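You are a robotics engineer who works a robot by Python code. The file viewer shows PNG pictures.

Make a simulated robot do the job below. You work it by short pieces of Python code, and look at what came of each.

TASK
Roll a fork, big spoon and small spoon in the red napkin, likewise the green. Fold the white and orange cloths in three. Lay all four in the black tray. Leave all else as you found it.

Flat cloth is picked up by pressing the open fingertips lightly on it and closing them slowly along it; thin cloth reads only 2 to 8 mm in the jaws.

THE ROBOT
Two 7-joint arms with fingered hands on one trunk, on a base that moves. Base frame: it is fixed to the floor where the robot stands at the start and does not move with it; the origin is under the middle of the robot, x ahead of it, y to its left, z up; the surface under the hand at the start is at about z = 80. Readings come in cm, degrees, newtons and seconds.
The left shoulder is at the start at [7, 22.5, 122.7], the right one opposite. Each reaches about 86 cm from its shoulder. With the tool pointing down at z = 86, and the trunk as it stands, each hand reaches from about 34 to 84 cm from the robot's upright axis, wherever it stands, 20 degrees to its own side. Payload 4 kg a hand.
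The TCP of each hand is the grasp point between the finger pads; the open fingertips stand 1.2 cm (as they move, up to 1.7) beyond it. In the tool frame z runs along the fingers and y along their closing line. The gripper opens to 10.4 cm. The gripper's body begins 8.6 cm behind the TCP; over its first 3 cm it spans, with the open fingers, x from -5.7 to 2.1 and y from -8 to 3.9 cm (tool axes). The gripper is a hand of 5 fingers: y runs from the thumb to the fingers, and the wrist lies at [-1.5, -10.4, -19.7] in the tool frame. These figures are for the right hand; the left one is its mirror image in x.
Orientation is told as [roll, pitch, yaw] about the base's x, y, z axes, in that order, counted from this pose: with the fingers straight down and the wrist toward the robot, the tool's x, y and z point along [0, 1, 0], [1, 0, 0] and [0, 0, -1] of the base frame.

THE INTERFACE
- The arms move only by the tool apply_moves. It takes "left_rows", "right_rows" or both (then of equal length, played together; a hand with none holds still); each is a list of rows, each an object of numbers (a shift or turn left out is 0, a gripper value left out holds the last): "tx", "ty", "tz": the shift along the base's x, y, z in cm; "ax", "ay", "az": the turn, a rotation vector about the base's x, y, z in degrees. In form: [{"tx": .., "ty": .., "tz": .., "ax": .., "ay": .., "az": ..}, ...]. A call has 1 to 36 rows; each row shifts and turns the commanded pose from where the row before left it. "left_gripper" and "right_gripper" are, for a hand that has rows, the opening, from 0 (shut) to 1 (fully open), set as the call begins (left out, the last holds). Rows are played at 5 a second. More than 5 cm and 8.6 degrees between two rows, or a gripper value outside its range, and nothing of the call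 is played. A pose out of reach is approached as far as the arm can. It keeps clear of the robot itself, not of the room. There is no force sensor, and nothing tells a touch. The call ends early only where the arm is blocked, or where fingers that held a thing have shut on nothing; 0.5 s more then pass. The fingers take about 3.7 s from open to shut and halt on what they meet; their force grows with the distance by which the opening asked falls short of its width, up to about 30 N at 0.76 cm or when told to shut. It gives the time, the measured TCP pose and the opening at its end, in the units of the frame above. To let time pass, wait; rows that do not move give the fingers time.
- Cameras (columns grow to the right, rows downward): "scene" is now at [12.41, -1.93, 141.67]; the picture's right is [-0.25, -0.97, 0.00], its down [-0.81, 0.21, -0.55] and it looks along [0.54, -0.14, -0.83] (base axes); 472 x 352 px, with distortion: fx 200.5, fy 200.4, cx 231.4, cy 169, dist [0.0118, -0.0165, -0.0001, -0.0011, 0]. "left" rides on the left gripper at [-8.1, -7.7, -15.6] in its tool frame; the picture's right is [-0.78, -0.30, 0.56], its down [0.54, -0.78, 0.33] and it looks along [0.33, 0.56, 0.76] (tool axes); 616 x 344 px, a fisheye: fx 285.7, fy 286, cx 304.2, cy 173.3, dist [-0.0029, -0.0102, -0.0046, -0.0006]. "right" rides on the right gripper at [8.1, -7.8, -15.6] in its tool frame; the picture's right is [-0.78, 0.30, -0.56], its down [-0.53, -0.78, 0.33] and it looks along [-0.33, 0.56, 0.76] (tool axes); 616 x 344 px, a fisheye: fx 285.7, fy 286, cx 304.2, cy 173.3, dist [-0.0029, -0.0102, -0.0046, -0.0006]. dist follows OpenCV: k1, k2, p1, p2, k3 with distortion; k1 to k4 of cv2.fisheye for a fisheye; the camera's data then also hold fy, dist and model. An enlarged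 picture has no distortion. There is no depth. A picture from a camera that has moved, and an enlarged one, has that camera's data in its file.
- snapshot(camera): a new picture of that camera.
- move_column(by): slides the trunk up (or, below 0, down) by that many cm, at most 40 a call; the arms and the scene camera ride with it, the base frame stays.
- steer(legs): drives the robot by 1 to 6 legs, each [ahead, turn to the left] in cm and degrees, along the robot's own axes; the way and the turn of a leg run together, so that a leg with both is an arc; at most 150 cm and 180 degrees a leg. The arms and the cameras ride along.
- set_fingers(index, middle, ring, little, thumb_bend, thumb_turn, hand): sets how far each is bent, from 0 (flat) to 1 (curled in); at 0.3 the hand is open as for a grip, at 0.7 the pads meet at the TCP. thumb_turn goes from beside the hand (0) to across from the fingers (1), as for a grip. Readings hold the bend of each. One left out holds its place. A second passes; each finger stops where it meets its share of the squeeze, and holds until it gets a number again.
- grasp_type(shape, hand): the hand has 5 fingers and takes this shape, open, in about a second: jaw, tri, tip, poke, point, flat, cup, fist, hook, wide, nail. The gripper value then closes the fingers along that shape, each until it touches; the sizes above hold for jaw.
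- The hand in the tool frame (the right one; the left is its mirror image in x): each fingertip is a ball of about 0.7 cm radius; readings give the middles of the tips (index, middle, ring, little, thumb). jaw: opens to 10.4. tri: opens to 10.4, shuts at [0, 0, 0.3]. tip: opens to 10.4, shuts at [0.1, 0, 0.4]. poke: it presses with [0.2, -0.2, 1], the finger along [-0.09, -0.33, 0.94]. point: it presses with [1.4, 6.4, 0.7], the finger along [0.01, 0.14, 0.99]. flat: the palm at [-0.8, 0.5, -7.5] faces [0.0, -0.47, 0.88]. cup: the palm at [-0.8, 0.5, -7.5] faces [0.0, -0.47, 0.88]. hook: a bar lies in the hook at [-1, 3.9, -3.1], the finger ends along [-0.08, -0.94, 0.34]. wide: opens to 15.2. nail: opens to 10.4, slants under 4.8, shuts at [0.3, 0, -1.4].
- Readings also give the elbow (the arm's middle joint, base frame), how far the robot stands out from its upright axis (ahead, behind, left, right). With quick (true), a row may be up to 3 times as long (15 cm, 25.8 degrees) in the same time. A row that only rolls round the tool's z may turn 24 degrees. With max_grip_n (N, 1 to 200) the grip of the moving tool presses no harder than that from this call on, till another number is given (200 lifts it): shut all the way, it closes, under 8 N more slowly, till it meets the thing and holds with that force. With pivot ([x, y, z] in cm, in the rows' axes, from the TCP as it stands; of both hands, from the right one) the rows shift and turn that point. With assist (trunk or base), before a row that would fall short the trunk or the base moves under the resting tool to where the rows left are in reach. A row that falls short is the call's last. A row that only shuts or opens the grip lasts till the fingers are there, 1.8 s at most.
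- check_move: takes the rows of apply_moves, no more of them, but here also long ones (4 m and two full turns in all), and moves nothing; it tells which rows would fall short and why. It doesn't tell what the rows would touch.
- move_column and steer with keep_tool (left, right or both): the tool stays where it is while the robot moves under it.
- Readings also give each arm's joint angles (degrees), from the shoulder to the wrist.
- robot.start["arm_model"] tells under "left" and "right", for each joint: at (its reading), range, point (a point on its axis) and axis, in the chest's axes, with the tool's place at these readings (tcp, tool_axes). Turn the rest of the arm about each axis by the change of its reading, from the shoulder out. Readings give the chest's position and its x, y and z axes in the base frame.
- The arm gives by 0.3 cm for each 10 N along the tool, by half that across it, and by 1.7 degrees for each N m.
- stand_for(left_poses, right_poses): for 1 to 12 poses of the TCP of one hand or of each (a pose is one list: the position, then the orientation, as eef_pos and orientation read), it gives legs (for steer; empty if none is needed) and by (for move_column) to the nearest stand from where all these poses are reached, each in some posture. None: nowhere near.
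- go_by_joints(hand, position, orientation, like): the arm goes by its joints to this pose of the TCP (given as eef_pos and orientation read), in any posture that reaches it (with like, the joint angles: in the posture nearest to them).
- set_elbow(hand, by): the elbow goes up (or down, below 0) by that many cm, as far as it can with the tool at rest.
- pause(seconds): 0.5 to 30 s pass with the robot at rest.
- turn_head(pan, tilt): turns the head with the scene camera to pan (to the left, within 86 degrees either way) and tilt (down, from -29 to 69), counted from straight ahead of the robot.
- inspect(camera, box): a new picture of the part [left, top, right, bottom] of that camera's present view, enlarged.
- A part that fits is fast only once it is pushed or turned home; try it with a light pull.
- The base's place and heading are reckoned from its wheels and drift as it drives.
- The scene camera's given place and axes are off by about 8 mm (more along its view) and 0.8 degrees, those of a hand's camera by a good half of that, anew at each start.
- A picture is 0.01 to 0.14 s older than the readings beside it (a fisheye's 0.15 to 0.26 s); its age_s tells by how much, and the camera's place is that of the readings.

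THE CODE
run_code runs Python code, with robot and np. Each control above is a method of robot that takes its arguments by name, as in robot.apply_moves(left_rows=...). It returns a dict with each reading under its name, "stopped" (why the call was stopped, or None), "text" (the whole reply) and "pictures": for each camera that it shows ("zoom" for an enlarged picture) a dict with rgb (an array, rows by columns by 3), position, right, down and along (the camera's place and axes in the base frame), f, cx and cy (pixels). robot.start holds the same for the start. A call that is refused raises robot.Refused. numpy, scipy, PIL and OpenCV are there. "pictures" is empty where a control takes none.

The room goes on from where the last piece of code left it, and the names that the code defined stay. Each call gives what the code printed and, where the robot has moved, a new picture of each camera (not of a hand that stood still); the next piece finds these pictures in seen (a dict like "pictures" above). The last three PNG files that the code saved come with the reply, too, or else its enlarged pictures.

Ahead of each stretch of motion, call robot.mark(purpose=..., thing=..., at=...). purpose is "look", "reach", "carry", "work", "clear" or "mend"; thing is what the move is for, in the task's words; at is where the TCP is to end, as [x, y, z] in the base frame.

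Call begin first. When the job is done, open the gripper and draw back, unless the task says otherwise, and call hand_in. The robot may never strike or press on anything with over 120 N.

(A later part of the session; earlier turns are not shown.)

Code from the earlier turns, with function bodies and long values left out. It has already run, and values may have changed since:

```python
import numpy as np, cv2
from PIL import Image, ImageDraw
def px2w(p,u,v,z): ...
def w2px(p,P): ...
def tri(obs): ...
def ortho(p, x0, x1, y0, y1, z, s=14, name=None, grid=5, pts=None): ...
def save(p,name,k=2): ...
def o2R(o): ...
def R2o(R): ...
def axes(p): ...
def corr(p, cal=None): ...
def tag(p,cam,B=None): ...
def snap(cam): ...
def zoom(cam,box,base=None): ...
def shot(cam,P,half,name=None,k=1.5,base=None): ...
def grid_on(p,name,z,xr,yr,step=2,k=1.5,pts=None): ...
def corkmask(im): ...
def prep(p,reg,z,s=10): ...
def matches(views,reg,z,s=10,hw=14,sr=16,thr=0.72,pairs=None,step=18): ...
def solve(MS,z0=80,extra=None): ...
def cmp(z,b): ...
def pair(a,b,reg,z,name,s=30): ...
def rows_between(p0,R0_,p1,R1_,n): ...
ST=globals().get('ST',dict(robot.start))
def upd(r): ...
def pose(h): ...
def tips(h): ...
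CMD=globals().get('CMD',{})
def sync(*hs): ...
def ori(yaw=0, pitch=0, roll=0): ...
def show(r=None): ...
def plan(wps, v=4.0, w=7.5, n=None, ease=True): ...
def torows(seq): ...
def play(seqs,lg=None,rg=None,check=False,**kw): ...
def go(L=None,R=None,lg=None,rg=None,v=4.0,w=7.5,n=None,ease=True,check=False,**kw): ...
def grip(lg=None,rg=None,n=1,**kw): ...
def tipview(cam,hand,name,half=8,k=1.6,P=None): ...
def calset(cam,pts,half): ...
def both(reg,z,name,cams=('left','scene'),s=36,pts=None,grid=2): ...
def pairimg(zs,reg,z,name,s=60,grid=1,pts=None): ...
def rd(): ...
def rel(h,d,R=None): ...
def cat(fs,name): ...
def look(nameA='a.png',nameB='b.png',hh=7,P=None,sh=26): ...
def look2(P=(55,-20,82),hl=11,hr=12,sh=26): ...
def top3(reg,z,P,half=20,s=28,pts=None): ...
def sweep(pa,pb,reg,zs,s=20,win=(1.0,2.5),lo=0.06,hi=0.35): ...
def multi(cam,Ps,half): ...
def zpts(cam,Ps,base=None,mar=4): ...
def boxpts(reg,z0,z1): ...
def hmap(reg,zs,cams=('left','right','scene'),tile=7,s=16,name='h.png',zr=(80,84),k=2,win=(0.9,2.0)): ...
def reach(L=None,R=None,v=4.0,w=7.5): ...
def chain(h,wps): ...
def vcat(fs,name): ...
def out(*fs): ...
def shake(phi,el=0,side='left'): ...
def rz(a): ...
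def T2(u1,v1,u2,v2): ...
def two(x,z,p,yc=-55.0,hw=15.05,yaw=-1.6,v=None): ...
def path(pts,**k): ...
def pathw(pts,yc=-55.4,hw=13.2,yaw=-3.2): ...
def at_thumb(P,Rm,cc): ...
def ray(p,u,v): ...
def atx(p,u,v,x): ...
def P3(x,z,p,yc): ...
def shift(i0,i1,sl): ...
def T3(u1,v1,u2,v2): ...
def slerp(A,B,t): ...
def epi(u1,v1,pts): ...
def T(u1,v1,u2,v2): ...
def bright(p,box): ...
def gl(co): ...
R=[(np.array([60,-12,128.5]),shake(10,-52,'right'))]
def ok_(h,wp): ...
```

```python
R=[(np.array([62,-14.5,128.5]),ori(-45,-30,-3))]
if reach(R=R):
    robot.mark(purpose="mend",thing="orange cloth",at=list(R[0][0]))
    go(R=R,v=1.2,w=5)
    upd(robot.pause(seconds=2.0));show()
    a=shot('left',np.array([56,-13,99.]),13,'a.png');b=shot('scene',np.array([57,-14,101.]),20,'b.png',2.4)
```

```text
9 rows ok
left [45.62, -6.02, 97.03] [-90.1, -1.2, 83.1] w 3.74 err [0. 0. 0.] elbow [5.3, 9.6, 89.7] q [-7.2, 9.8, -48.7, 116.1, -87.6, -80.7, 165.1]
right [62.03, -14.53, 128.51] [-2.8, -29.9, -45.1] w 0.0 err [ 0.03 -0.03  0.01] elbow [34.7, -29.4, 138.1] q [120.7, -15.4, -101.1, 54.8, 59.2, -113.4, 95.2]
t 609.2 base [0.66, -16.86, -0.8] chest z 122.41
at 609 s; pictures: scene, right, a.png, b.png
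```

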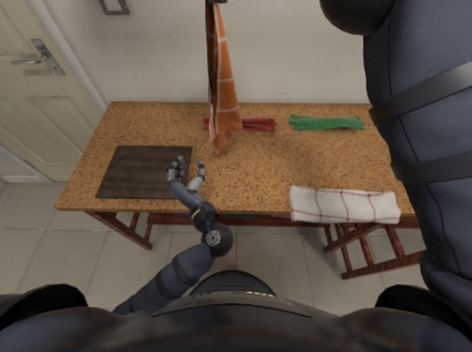

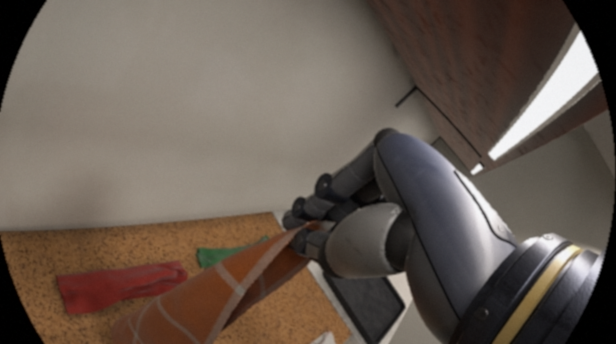

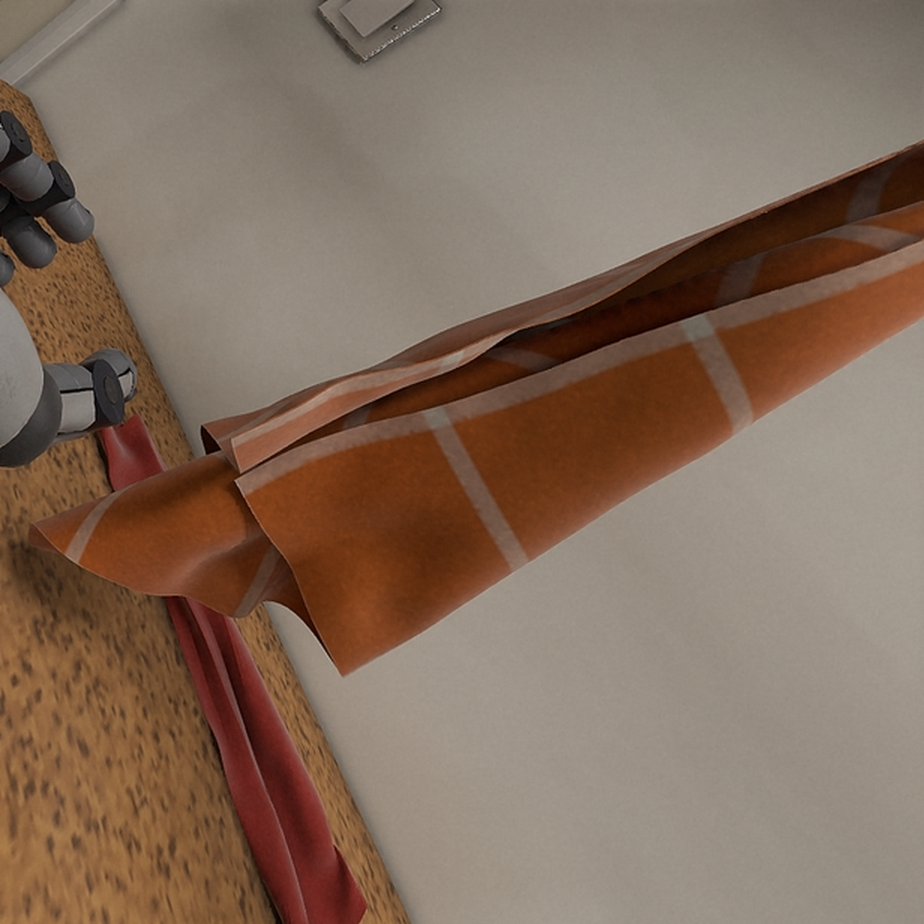

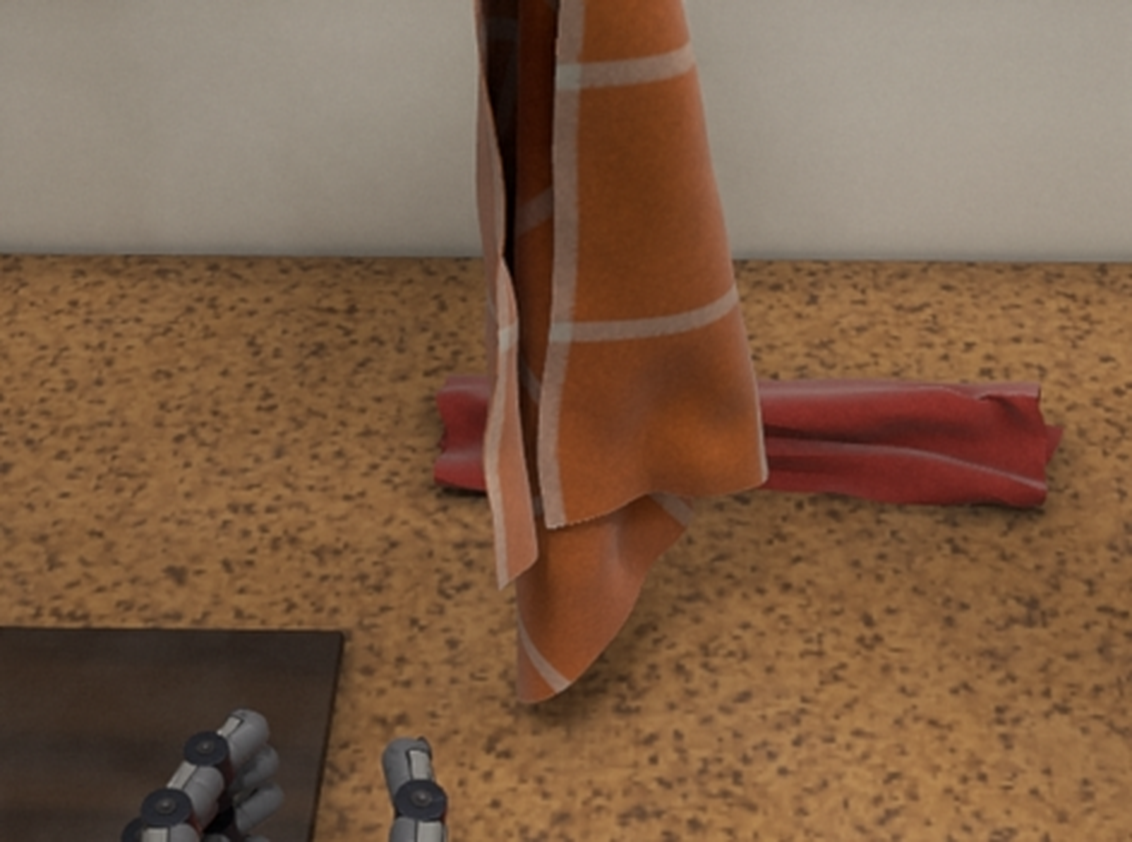

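```python
for nm,q in dict(A=(232,438,501,587),bend=(240,472,537,553),C=(236,480,547,527),e1=(455,352,499,336),Ce1=(427,411,551,332),m=(310,392,486,460)).items(): print(nm,T(*q))
```

```text
A (array([ 52.91064477, -11.4131552 ,  97.08401164]), array([0.01, 0.01]))
bend (array([ 55.60701115, -12.53547695,  95.86763169]), array([0.03, 0.03]))
C (array([ 57.94850972, -12.7711766 ,  94.75245065]), array([0.05, 0.05]))
e1 (array([ 56.26725769, -11.9767522 , 105.28606453]), array([0.03, 0.03]))
Ce1 (array([ 59.00390543, -13.43731272, 103.10791428]), array([0.05, 0.05]))
m (array([ 56.27510143, -11.02625059,  99.87011226]), array([0.02, 0.02]))
at 609 s; pictures: none, as the robot has not moved
```

```python
Ls=shake(-18,-14);Pg=np.array([55.0,-11.9,98.6])
L=[(Pg-Ls[:,2]*5,Ls),(Pg,Ls,1.5)]
if reach(L=L):
    robot.mark(purpose="reach",thing="orange cloth",at=list(Pg))
    go(L=L,lg=0.28,v=2.5,w=7.5)
    rd();show()
    a=shot('left',Pg,7,'a.png');b=shot('scene',Pg,11,'b.png',2.0)
```

```text
7 rows ok
left [55.0, -11.92, 98.56] [-76.3, 0.2, 72.3] w 2.79 err [ 0.   -0.02 -0.04] elbow [14.3, 5.7, 90.0] q [8.4, 3.2, -45.1, 112.5, -61.7, -77.0, 141.7]
right [62.03, -14.53, 128.51] [-2.8, -29.9, -45.1] w 0.0 err [ 0.03 -0.03  0.01] elbow [34.7, -29.4, 138.1] q [120.6, -15.3, -101.2, 54.9, 59.2, -113.4, 95.4]
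t 612.0 base [0.66, -16.86, -0.8] chest z 122.51
at 612 s; pictures: scene, left, a.png, b.png
```

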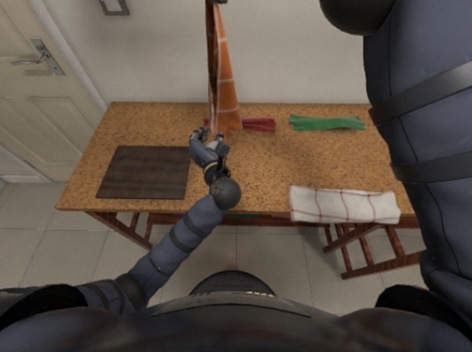

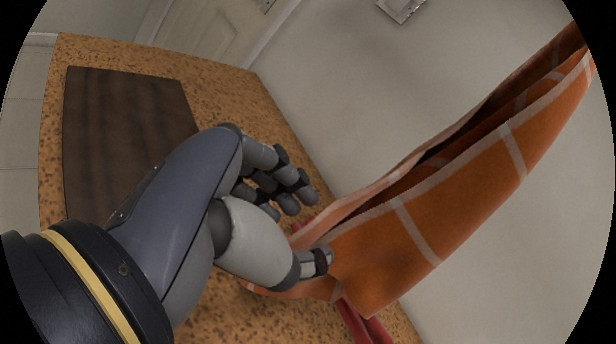

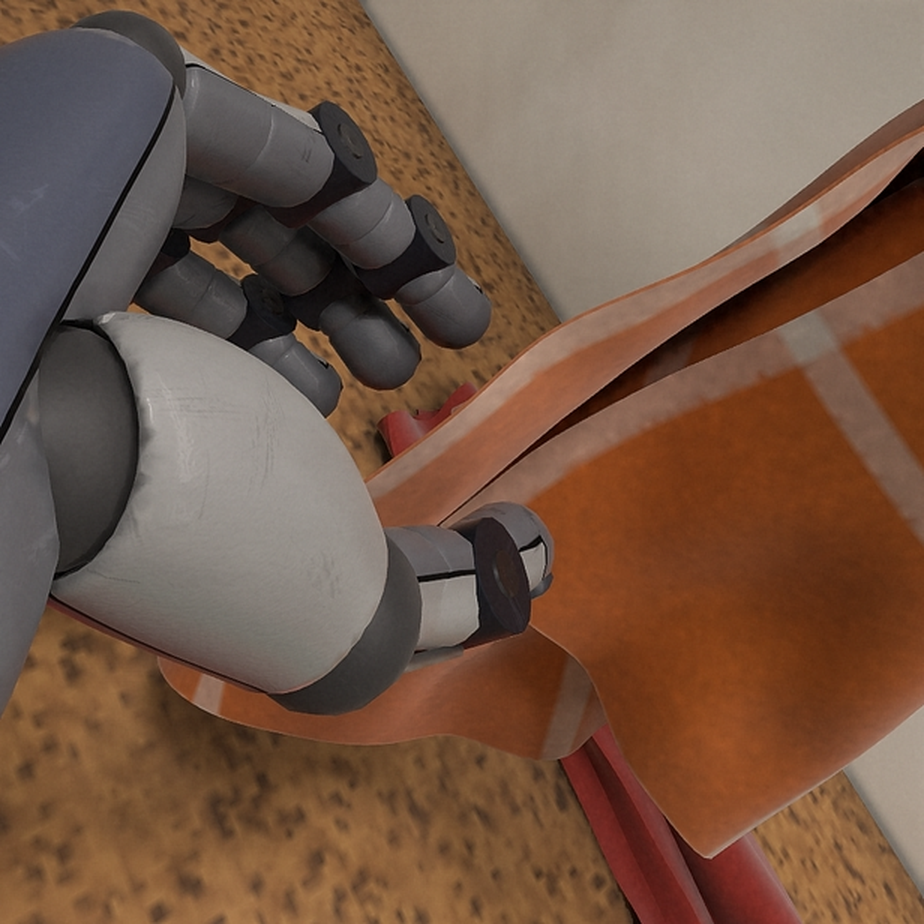

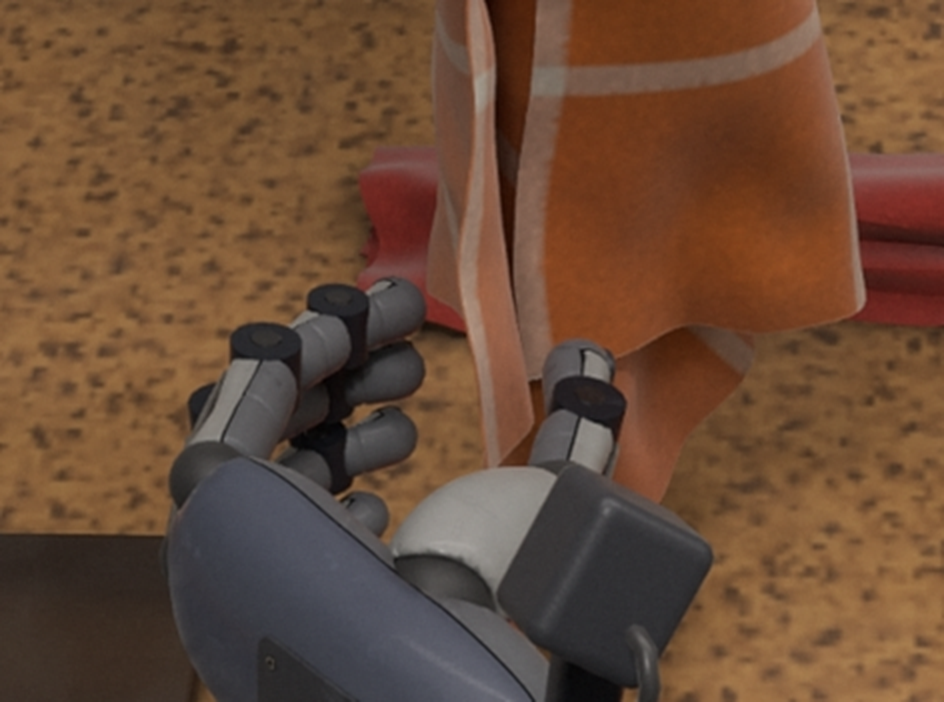

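```python
def T(u1,v1,u2,v2): return tri([(a,u1/1.5,v1/1.5),(b,u2/2,v2/2)])
poly=np.array([(485,466),(478,400),(465,330),(459,280),(460,240),(470,180),(474,110),(473,70),(468,0)],float)
e2=[tuple(poly[i]+(poly[i+1]-poly[i])*t) for i in range(len(poly)-1) for t in np.linspace(0,1,12)]
for q in [(370,483),(430,435),(480,390),(560,325),(660,280)]: print(epi(*q,e2))
print(T(770,232,474,85))
print(tips('left').round(1))
```

```text
(array([ 55.23109998, -11.76330447,  95.94423128]), array([0.01, 0.01]))
(array([ 55.50340938, -11.70408612,  97.54205013]), array([0.01, 0.01]))
(array([ 55.83335496, -11.5802699 ,  98.7963159 ]), array([0., 0.]))
(array([ 55.20561494, -11.7150541 , 101.27716981]), array([0., 0.]))
(array([ 55.73022882, -12.04043926, 102.96055874]), array([0.01, 0.01]))
(array([ 57.61296274, -12.18748095, 104.24653051]), array([0., 0.]))
[[ 56.1 -10.1  99. ]
 [ 55.8  -9.9  97.4]
 [ 55.1  -9.7  96. ]
 [ 53.6  -9.   94.7]
 [ 54.6 -14.1  98.4]]
at 612 s; pictures: none, as the robot has not moved
```

```python
grip(lg=0,max_grip_n=14);print(ST['left_fingertips'])
s=snap('scene');z1=zpts('scene',boxpts((30,50,-45,10),80,82),s)
ortho(z1,28,50,-46,10,80.08,s=18,name='b.png',grid=2)
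rd();a=shot('left',pose('left')[0],6,'a.png',1.0)
print(np.linalg.norm(pose('left')[0]-pose('right')[0]))
```

```text
[[-0.22, 0.23, 0.43], [1.15, 0.2, 0.39], [2.66, -0.09, -0.08], [4.32, 0.22, -1.26], [0.17, -0.77, 0.45]]
30.89021527927572
at 615 s; pictures: scene, left, b.png, a.png
```

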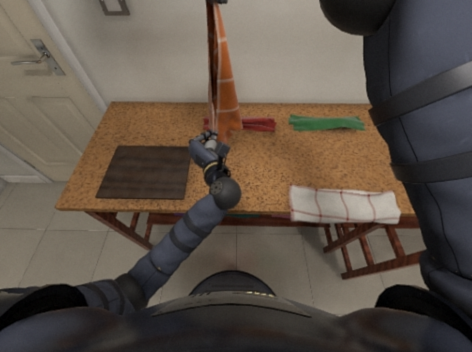

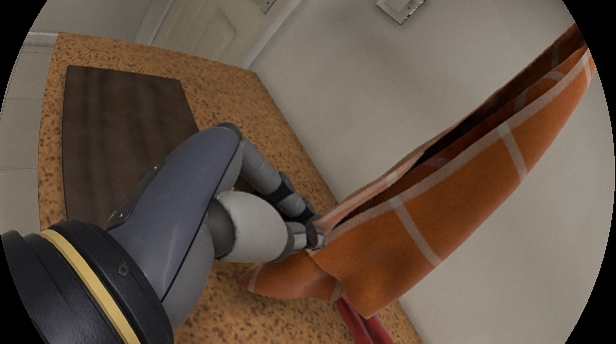

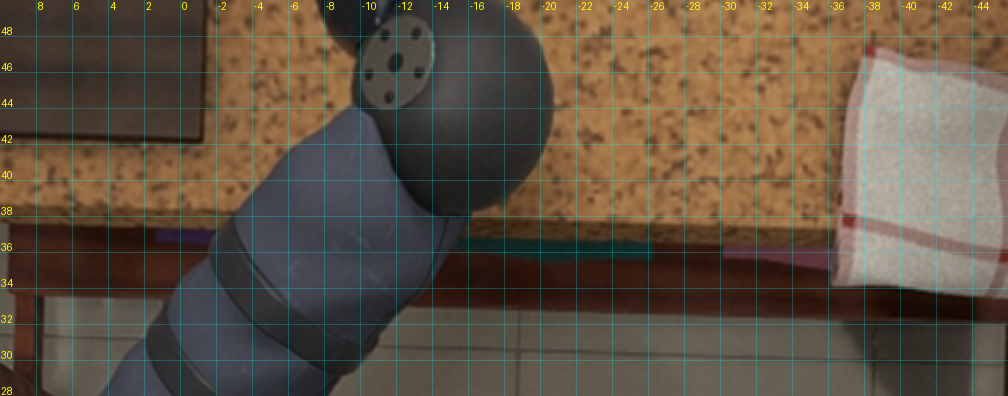

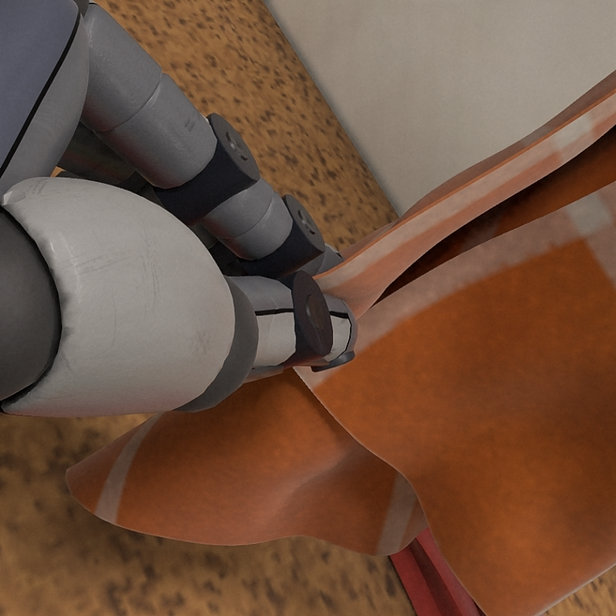

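```python
L,R=path([(47.0,118,-10)],yc=-17.1,hw=15.4,yaw=-1.5)
Lm=(np.array([54,-3,107.]),slerp(CMD['left'][1],L[0][1],0.5));Rm=(np.array([55,-24.5,124.]),slerp(CMD['right'][1],R[0][1],0.5))
print(np.linalg.norm(Lm[0]-Rm[0]))
if reach(L=[Lm]+L,R=[Rm]+R):
    robot.mark(purpose="work",thing="orange cloth",at=list(L[0][0]))
    go(L=[Lm]+L,R=[Rm]+R,v=3.0,w=7.5)
    upd(robot.pause(seconds=0.6))
    show()
    print(ST['left_fingertips'],ST['right_fingertips'])
    look(P=np.array([47,-17,103.]),sh=24)
```

```text
27.427176303804956
14 rows ok
left [47.4, -1.72, 117.89] [-0.1, -10.2, -1.0] w 0.0 err [-0.   -0.01 -0.11] elbow [34.0, 25.3, 117.4] q [75.5, 40.3, -43.2, 133.2, 55.0, -115.2, 65.6]
right [46.62, -32.53, 118.01] [0.2, -9.8, -1.6] w 0.0 err [ 0.02 -0.04  0.01] elbow [25.7, -63.9, 135.4] q [125.3, 50.1, -98.7, 132.9, 72.5, -82.8, 85.1]
t 618.7 base [0.66, -16.87, -0.8] chest z 122.51
[[-0.16, 0.23, 0.25], [1.15, 0.2, 0.39], [2.66, -0.09, -0.08], [4.32, 0.22, -1.26], [0.17, -0.77, 0.45]] [[0.79, 0.25, 0.31], [-1.21, 0.1, 0.44], [-2.78, 0.04, 0.06], [-4.31, 0.14, -1.38], [-0.06, -0.51, 0.34]]
at 620 s; pictures: scene, right, left, a.png, b.png
```

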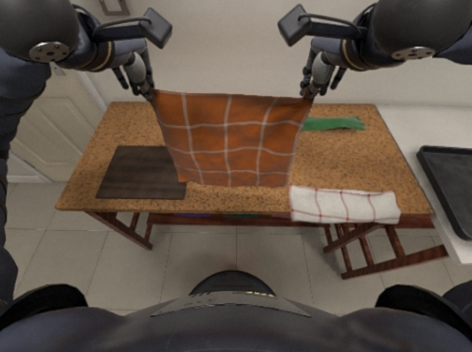

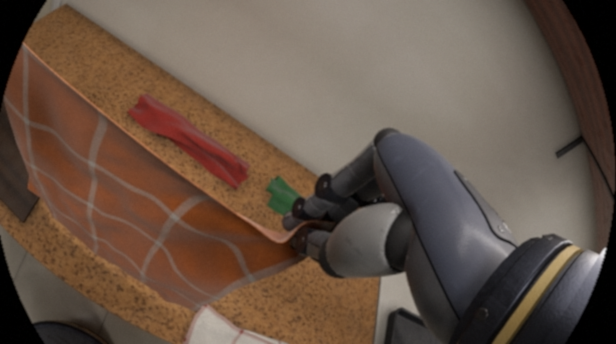

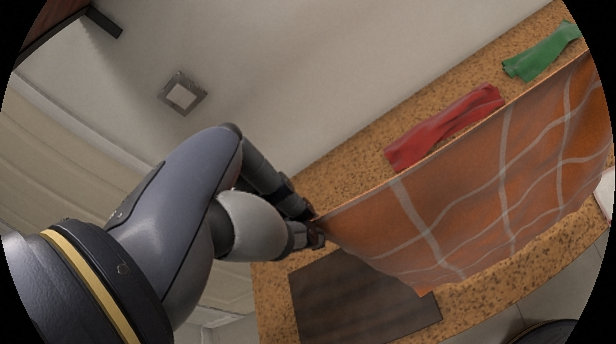

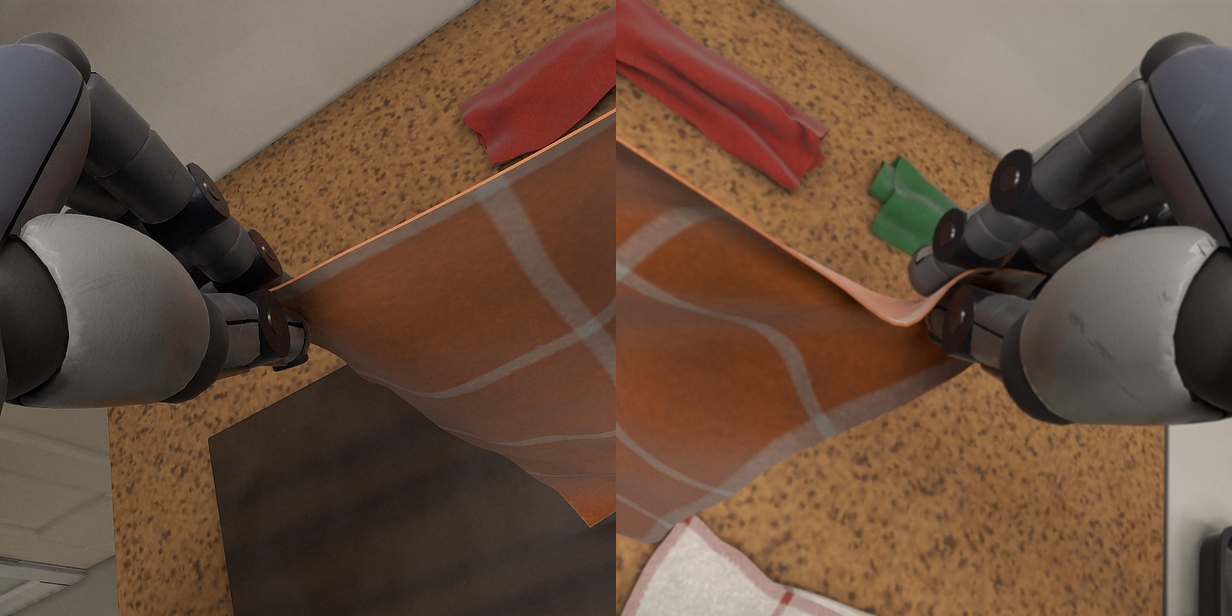

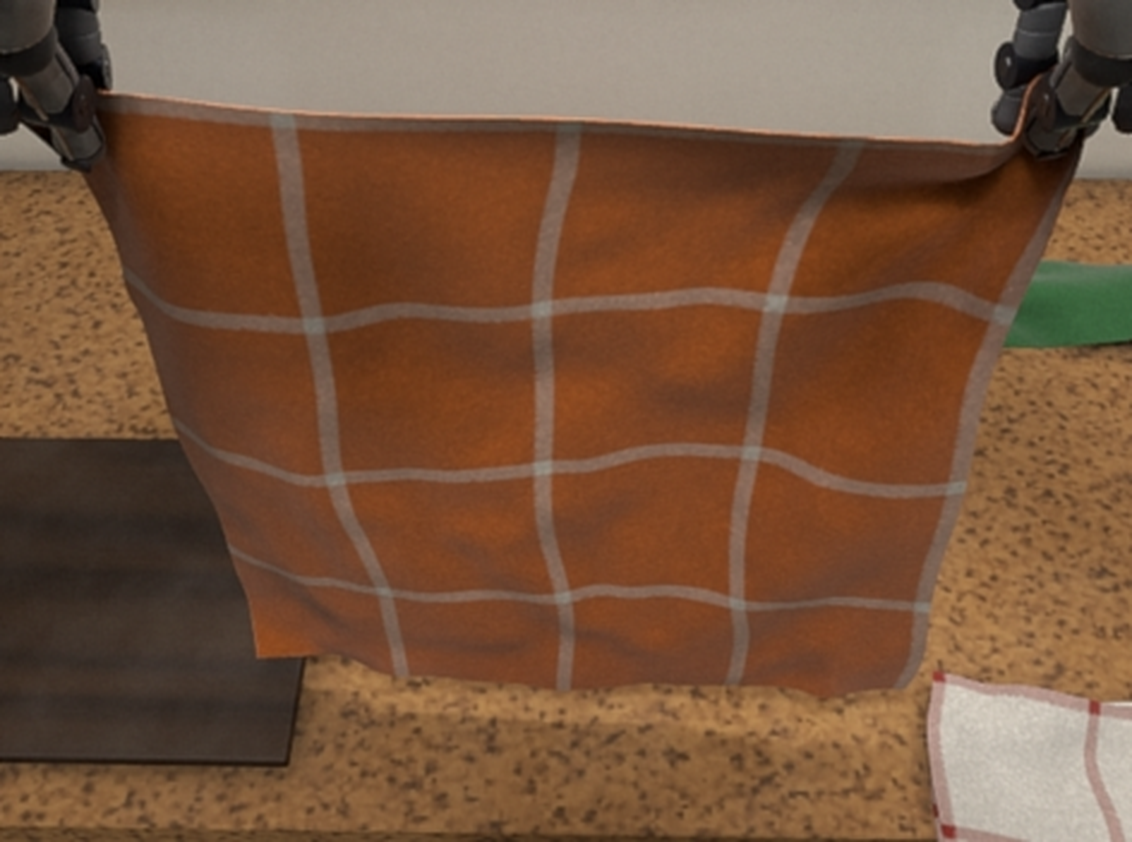

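```python
robot.mark(purpose="work",thing="orange cloth",at=[35,-1.7,118])
upd(robot.steer(legs=[[-12.5,0]]));sync()
show()
L,R=path([(34.6,110.5,-10),(39.5,106.5,-10),(47.5,102.5,-10),(55.5,96.5,-10),(63.5,90,-10)],hw=15.45,yc=-17.0,yaw=-1.5)
if reach(L=L,R=R,v=2.2):
    robot.mark(purpose="work",thing="orange cloth",at=list(L[-1][0]))
    go(L=L,R=R,v=2.2)
    rd();show()
    s=snap('scene')
    z1=zpts('scene',boxpts((28,68,-42,6),80,90),s);save(z1,'b.png',2.2)
    ortho(z1,28,66,-42,6,80.2,s=20,name='a.png',grid=2)
```

```text
left [34.85, -1.49, 117.98] [-0.1, -10.3, -0.9] w 0.0 err [0. 0. 0.] elbow [21.6, 25.5, 117.4] q [75.6, 40.3, -43.2, 133.2, 55.1, -115.2, 65.6]
right [34.13, -32.29, 118.13] [0.2, -10.1, -1.5] w 0.0 err [0. 0. 0.] elbow [13.4, -63.7, 135.4] q [125.3, 50.2, -98.6, 133.0, 72.3, -82.8, 85.2]
t 621.6 base [-11.59, -16.98, -0.8] chest z 122.52
21 rows ok
left [64.01, -1.55, 89.95] [0.0, -10.0, -1.4] w 0.0 err [ 0.11  0.01 -0.05] elbow [23.8, 16.3, 108.7] q [62.1, 22.8, -64.2, 62.1, 30.7, -51.9, 43.7]
right [63.2, -32.36, 89.92] [0.2, -9.9, -1.4] w 0.0 err [ 0.1   0.08 -0.08] elbow [26.2, -50.3, 119.5] q [85.8, 21.7, -112.5, 62.9, 48.5, -39.1, 72.9]
t 627.0 base [-11.58, -16.98, -0.8] chest z 122.48
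at 628 s; pictures: scene, right, left, b.png, a.png
```

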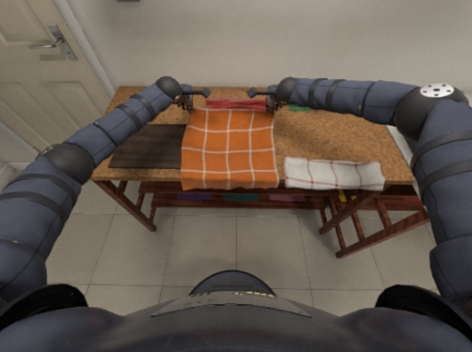

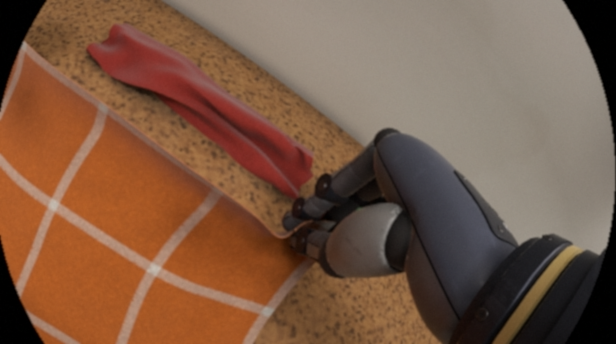

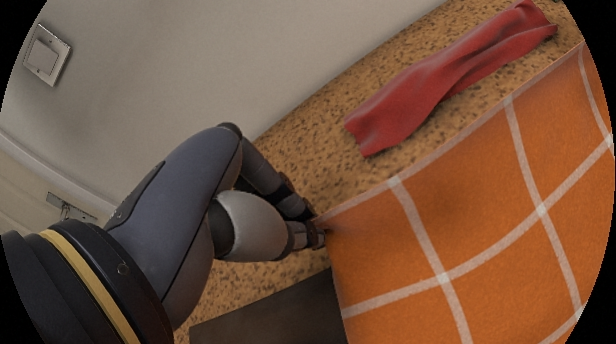

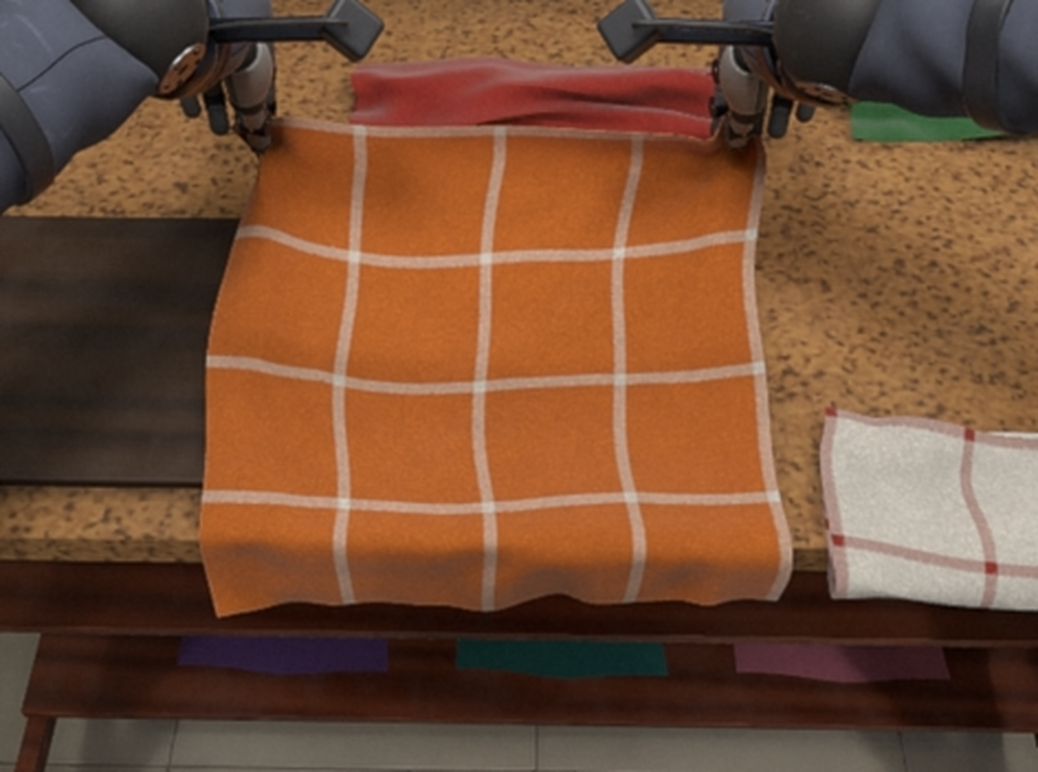

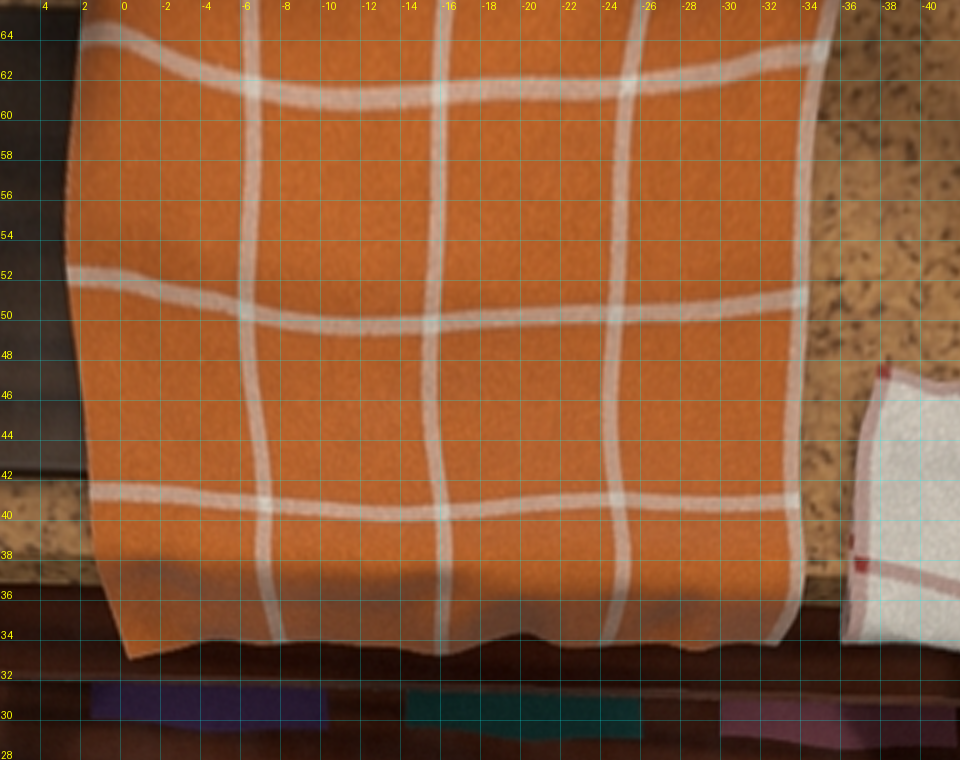

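```python
L,R=path([(65.9,89.8,-12),(64.2,90.3,-20),(59.6,90,-34),(54.5,87.6,-45),(50.1,83.0,-50)],hw=15.45,yc=-17.0,yaw=-1.5)
L=[(p+np.array([0.25*(i<2),0,[0,0,0.3,0.7,1.2][i]]),r) for i,(p,r) in enumerate(L)];R=[(p+np.array([-0.25*(i<2),0,0]),r) for i,(p,r) in enumerate(R)]
if reach(L=L,R=R,v=1.6):
    robot.mark(purpose="work",thing="orange cloth",at=list(L[-1][0]))
    go(L=L,R=R,v=1.6,w=6)
    rd();show()
    z1=zpts('scene',boxpts((30,62,-42,8),80,84));save(z1,'b.png',2.2)
    ortho(z1,28,66,-42,6,80.4,s=20,name='a.png',grid=2)
    a=shot('left',pose('left')[0]+[2,-3,0],9);b=shot('right',pose('right')[0]+[2,3,0],9);cat([Image.fromarray(a['rgb']),Image.fromarray(b['rgb'])],'c.png')
```

```text
15 rows ok
left [50.65, -1.45, 84.19] [0.2, -49.6, -1.5] w 0.0 err [ 0.15  0.11 -0.01] elbow [7.7, 22.1, 96.4] q [22.2, 33.2, -56.7, 92.1, -58.3, -46.6, 101.5]
right [49.8, -32.39, 82.93] [0.2, -49.9, -1.6] w 0.0 err [ 0.1   0.05 -0.07] elbow [19.2, -56.0, 107.1] q [59.3, 32.6, -113.6, 89.7, -39.1, -75.7, 127.3]
t 631.7 base [-11.58, -16.98, -0.8] chest z 122.42
at 632 s; pictures: scene, right, left, b.png, a.png, c.png
```

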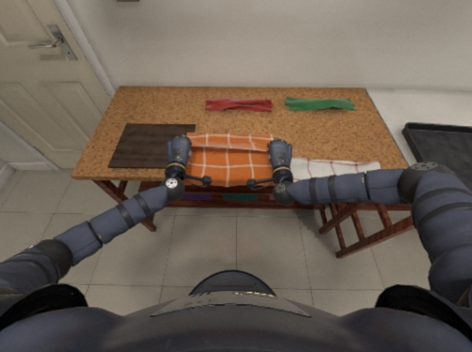

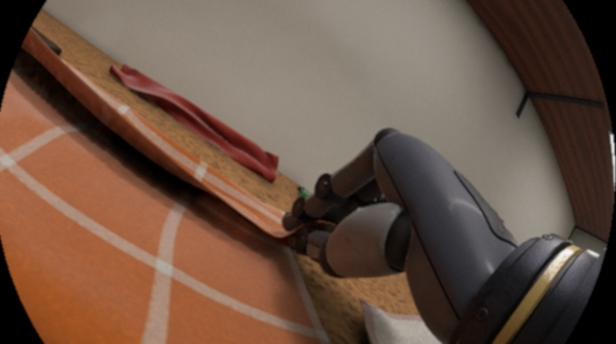

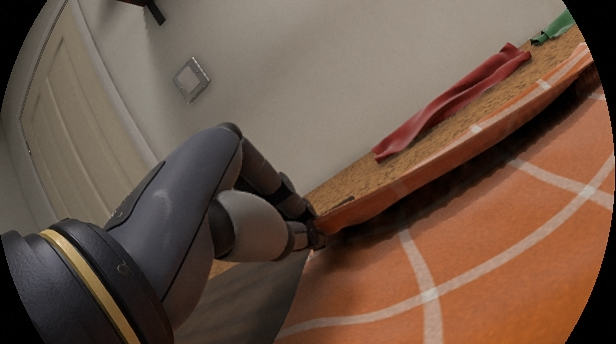

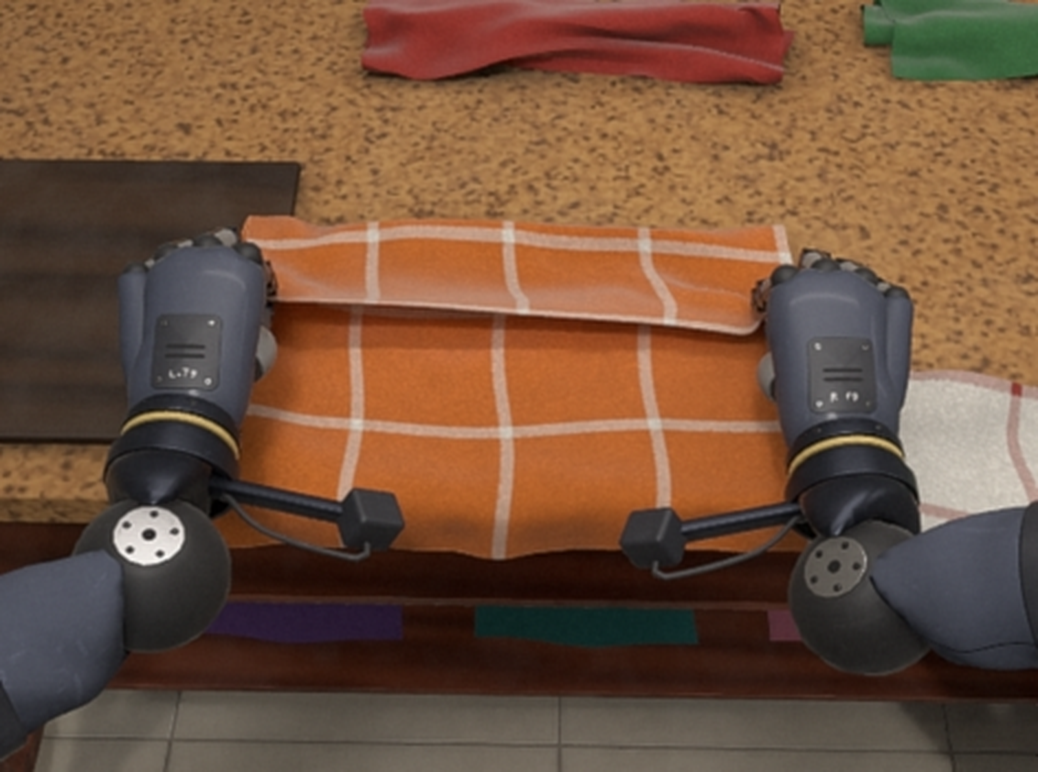

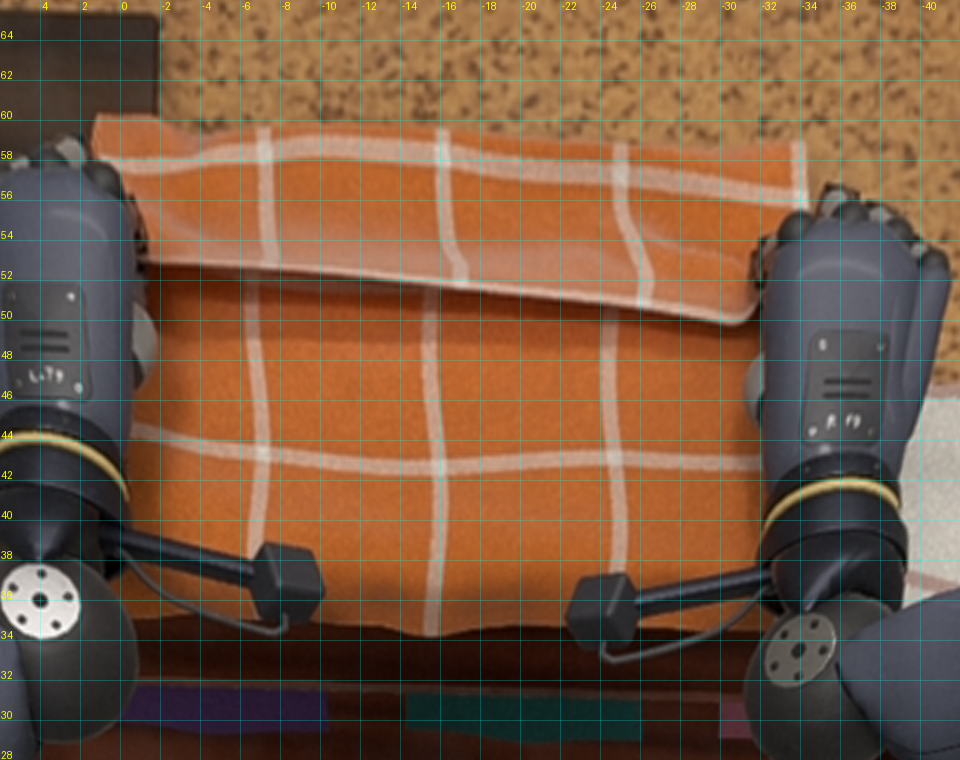

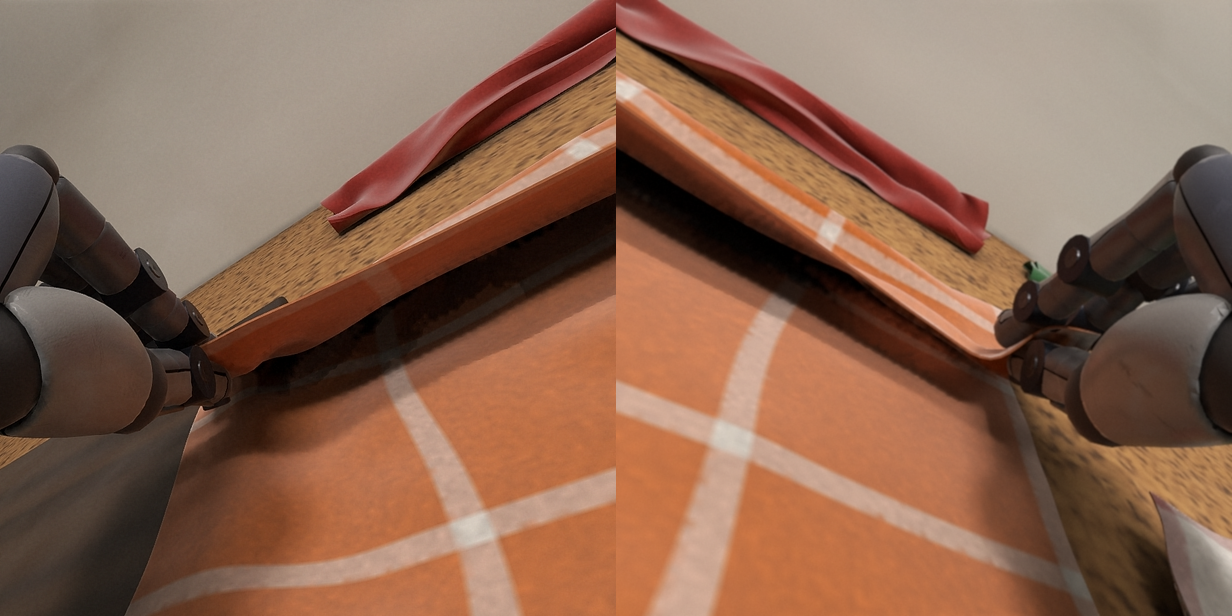

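```python
R50=ori(-1.5,-50)
Lp=CMD['left'][0]+[-1.7,0.8,-0.2];Rp=CMD['right'][0]+[-1.1,0.8,-0.1]
go(L=[(Lp,R50)],R=[(Rp,R50)],v=0.8)
robot.mark(purpose="clear",thing="orange cloth",at=list(Lp+[-4,0,0.6]))
go(L=[(Lp+[-0.1,0,0.35],R50)],R=[(Rp+[-0.1,0,0.35],R50)],lg=0.18,rg=0.18,n=3)
go(L=[(Lp+[-4,0,0.8],R50),(Lp+[-8,0,3],ori(-1.5,-55))],R=[(Rp+[-4,0,0.8],R50),(Rp+[-8,0.5,3],ori(-1.5,-55))],v=1.8)
Rh=ori(-1.5,-78);cc=7.6
L=[(np.array([34,-1.2,83.]),ori(-1.5,-70)),(at_thumb([33.3,-1.5,75.6],Rh,cc),Rh)]
R=[(np.array([33.2,-30.5,83.]),ori(-1.5,-70)),(at_thumb([32.5,-30.2,75.6],Rh,cc),Rh)]
if reach(L=L,R=R):
    robot.mark(purpose="reach",thing="orange cloth",at=list(L[-1][0]))
    go(L=L,R=R,lg=0.6,rg=0.6,v=2.2)
    rd();show()
    a=shot('left',pose('left')[0]+[3,-1,-1],8,'a.png');b=shot('right',pose('right')[0]+[3,1,-1],8,'c.png')
    z1=zpts('scene',boxpts((30,62,-42,8),76,84));save(z1,'b.png',2.2)
```

```text
5 rows ok
left [33.94, -1.47, 79.43] [0.5, -77.8, -2.0] w 6.26 err [0.14 0.04 0.05] elbow [-0.7, 20.6, 93.2] q [5.2, 30.2, -67.2, 78.5, -109.8, -81.1, 136.9]
right [33.09, -30.18, 79.33] [0.6, -77.9, -2.1] w 6.22 err [ 0.09  0.03 -0.05] elbow [8.1, -52.8, 95.2] q [26.7, 27.0, -103.7, 77.1, -85.0, -102.7, 130.5]
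t 637.6 base [-11.58, -16.98, -0.8] chest z 122.46
at 638 s; pictures: scene, right, left, a.png, c.png, b.png
```

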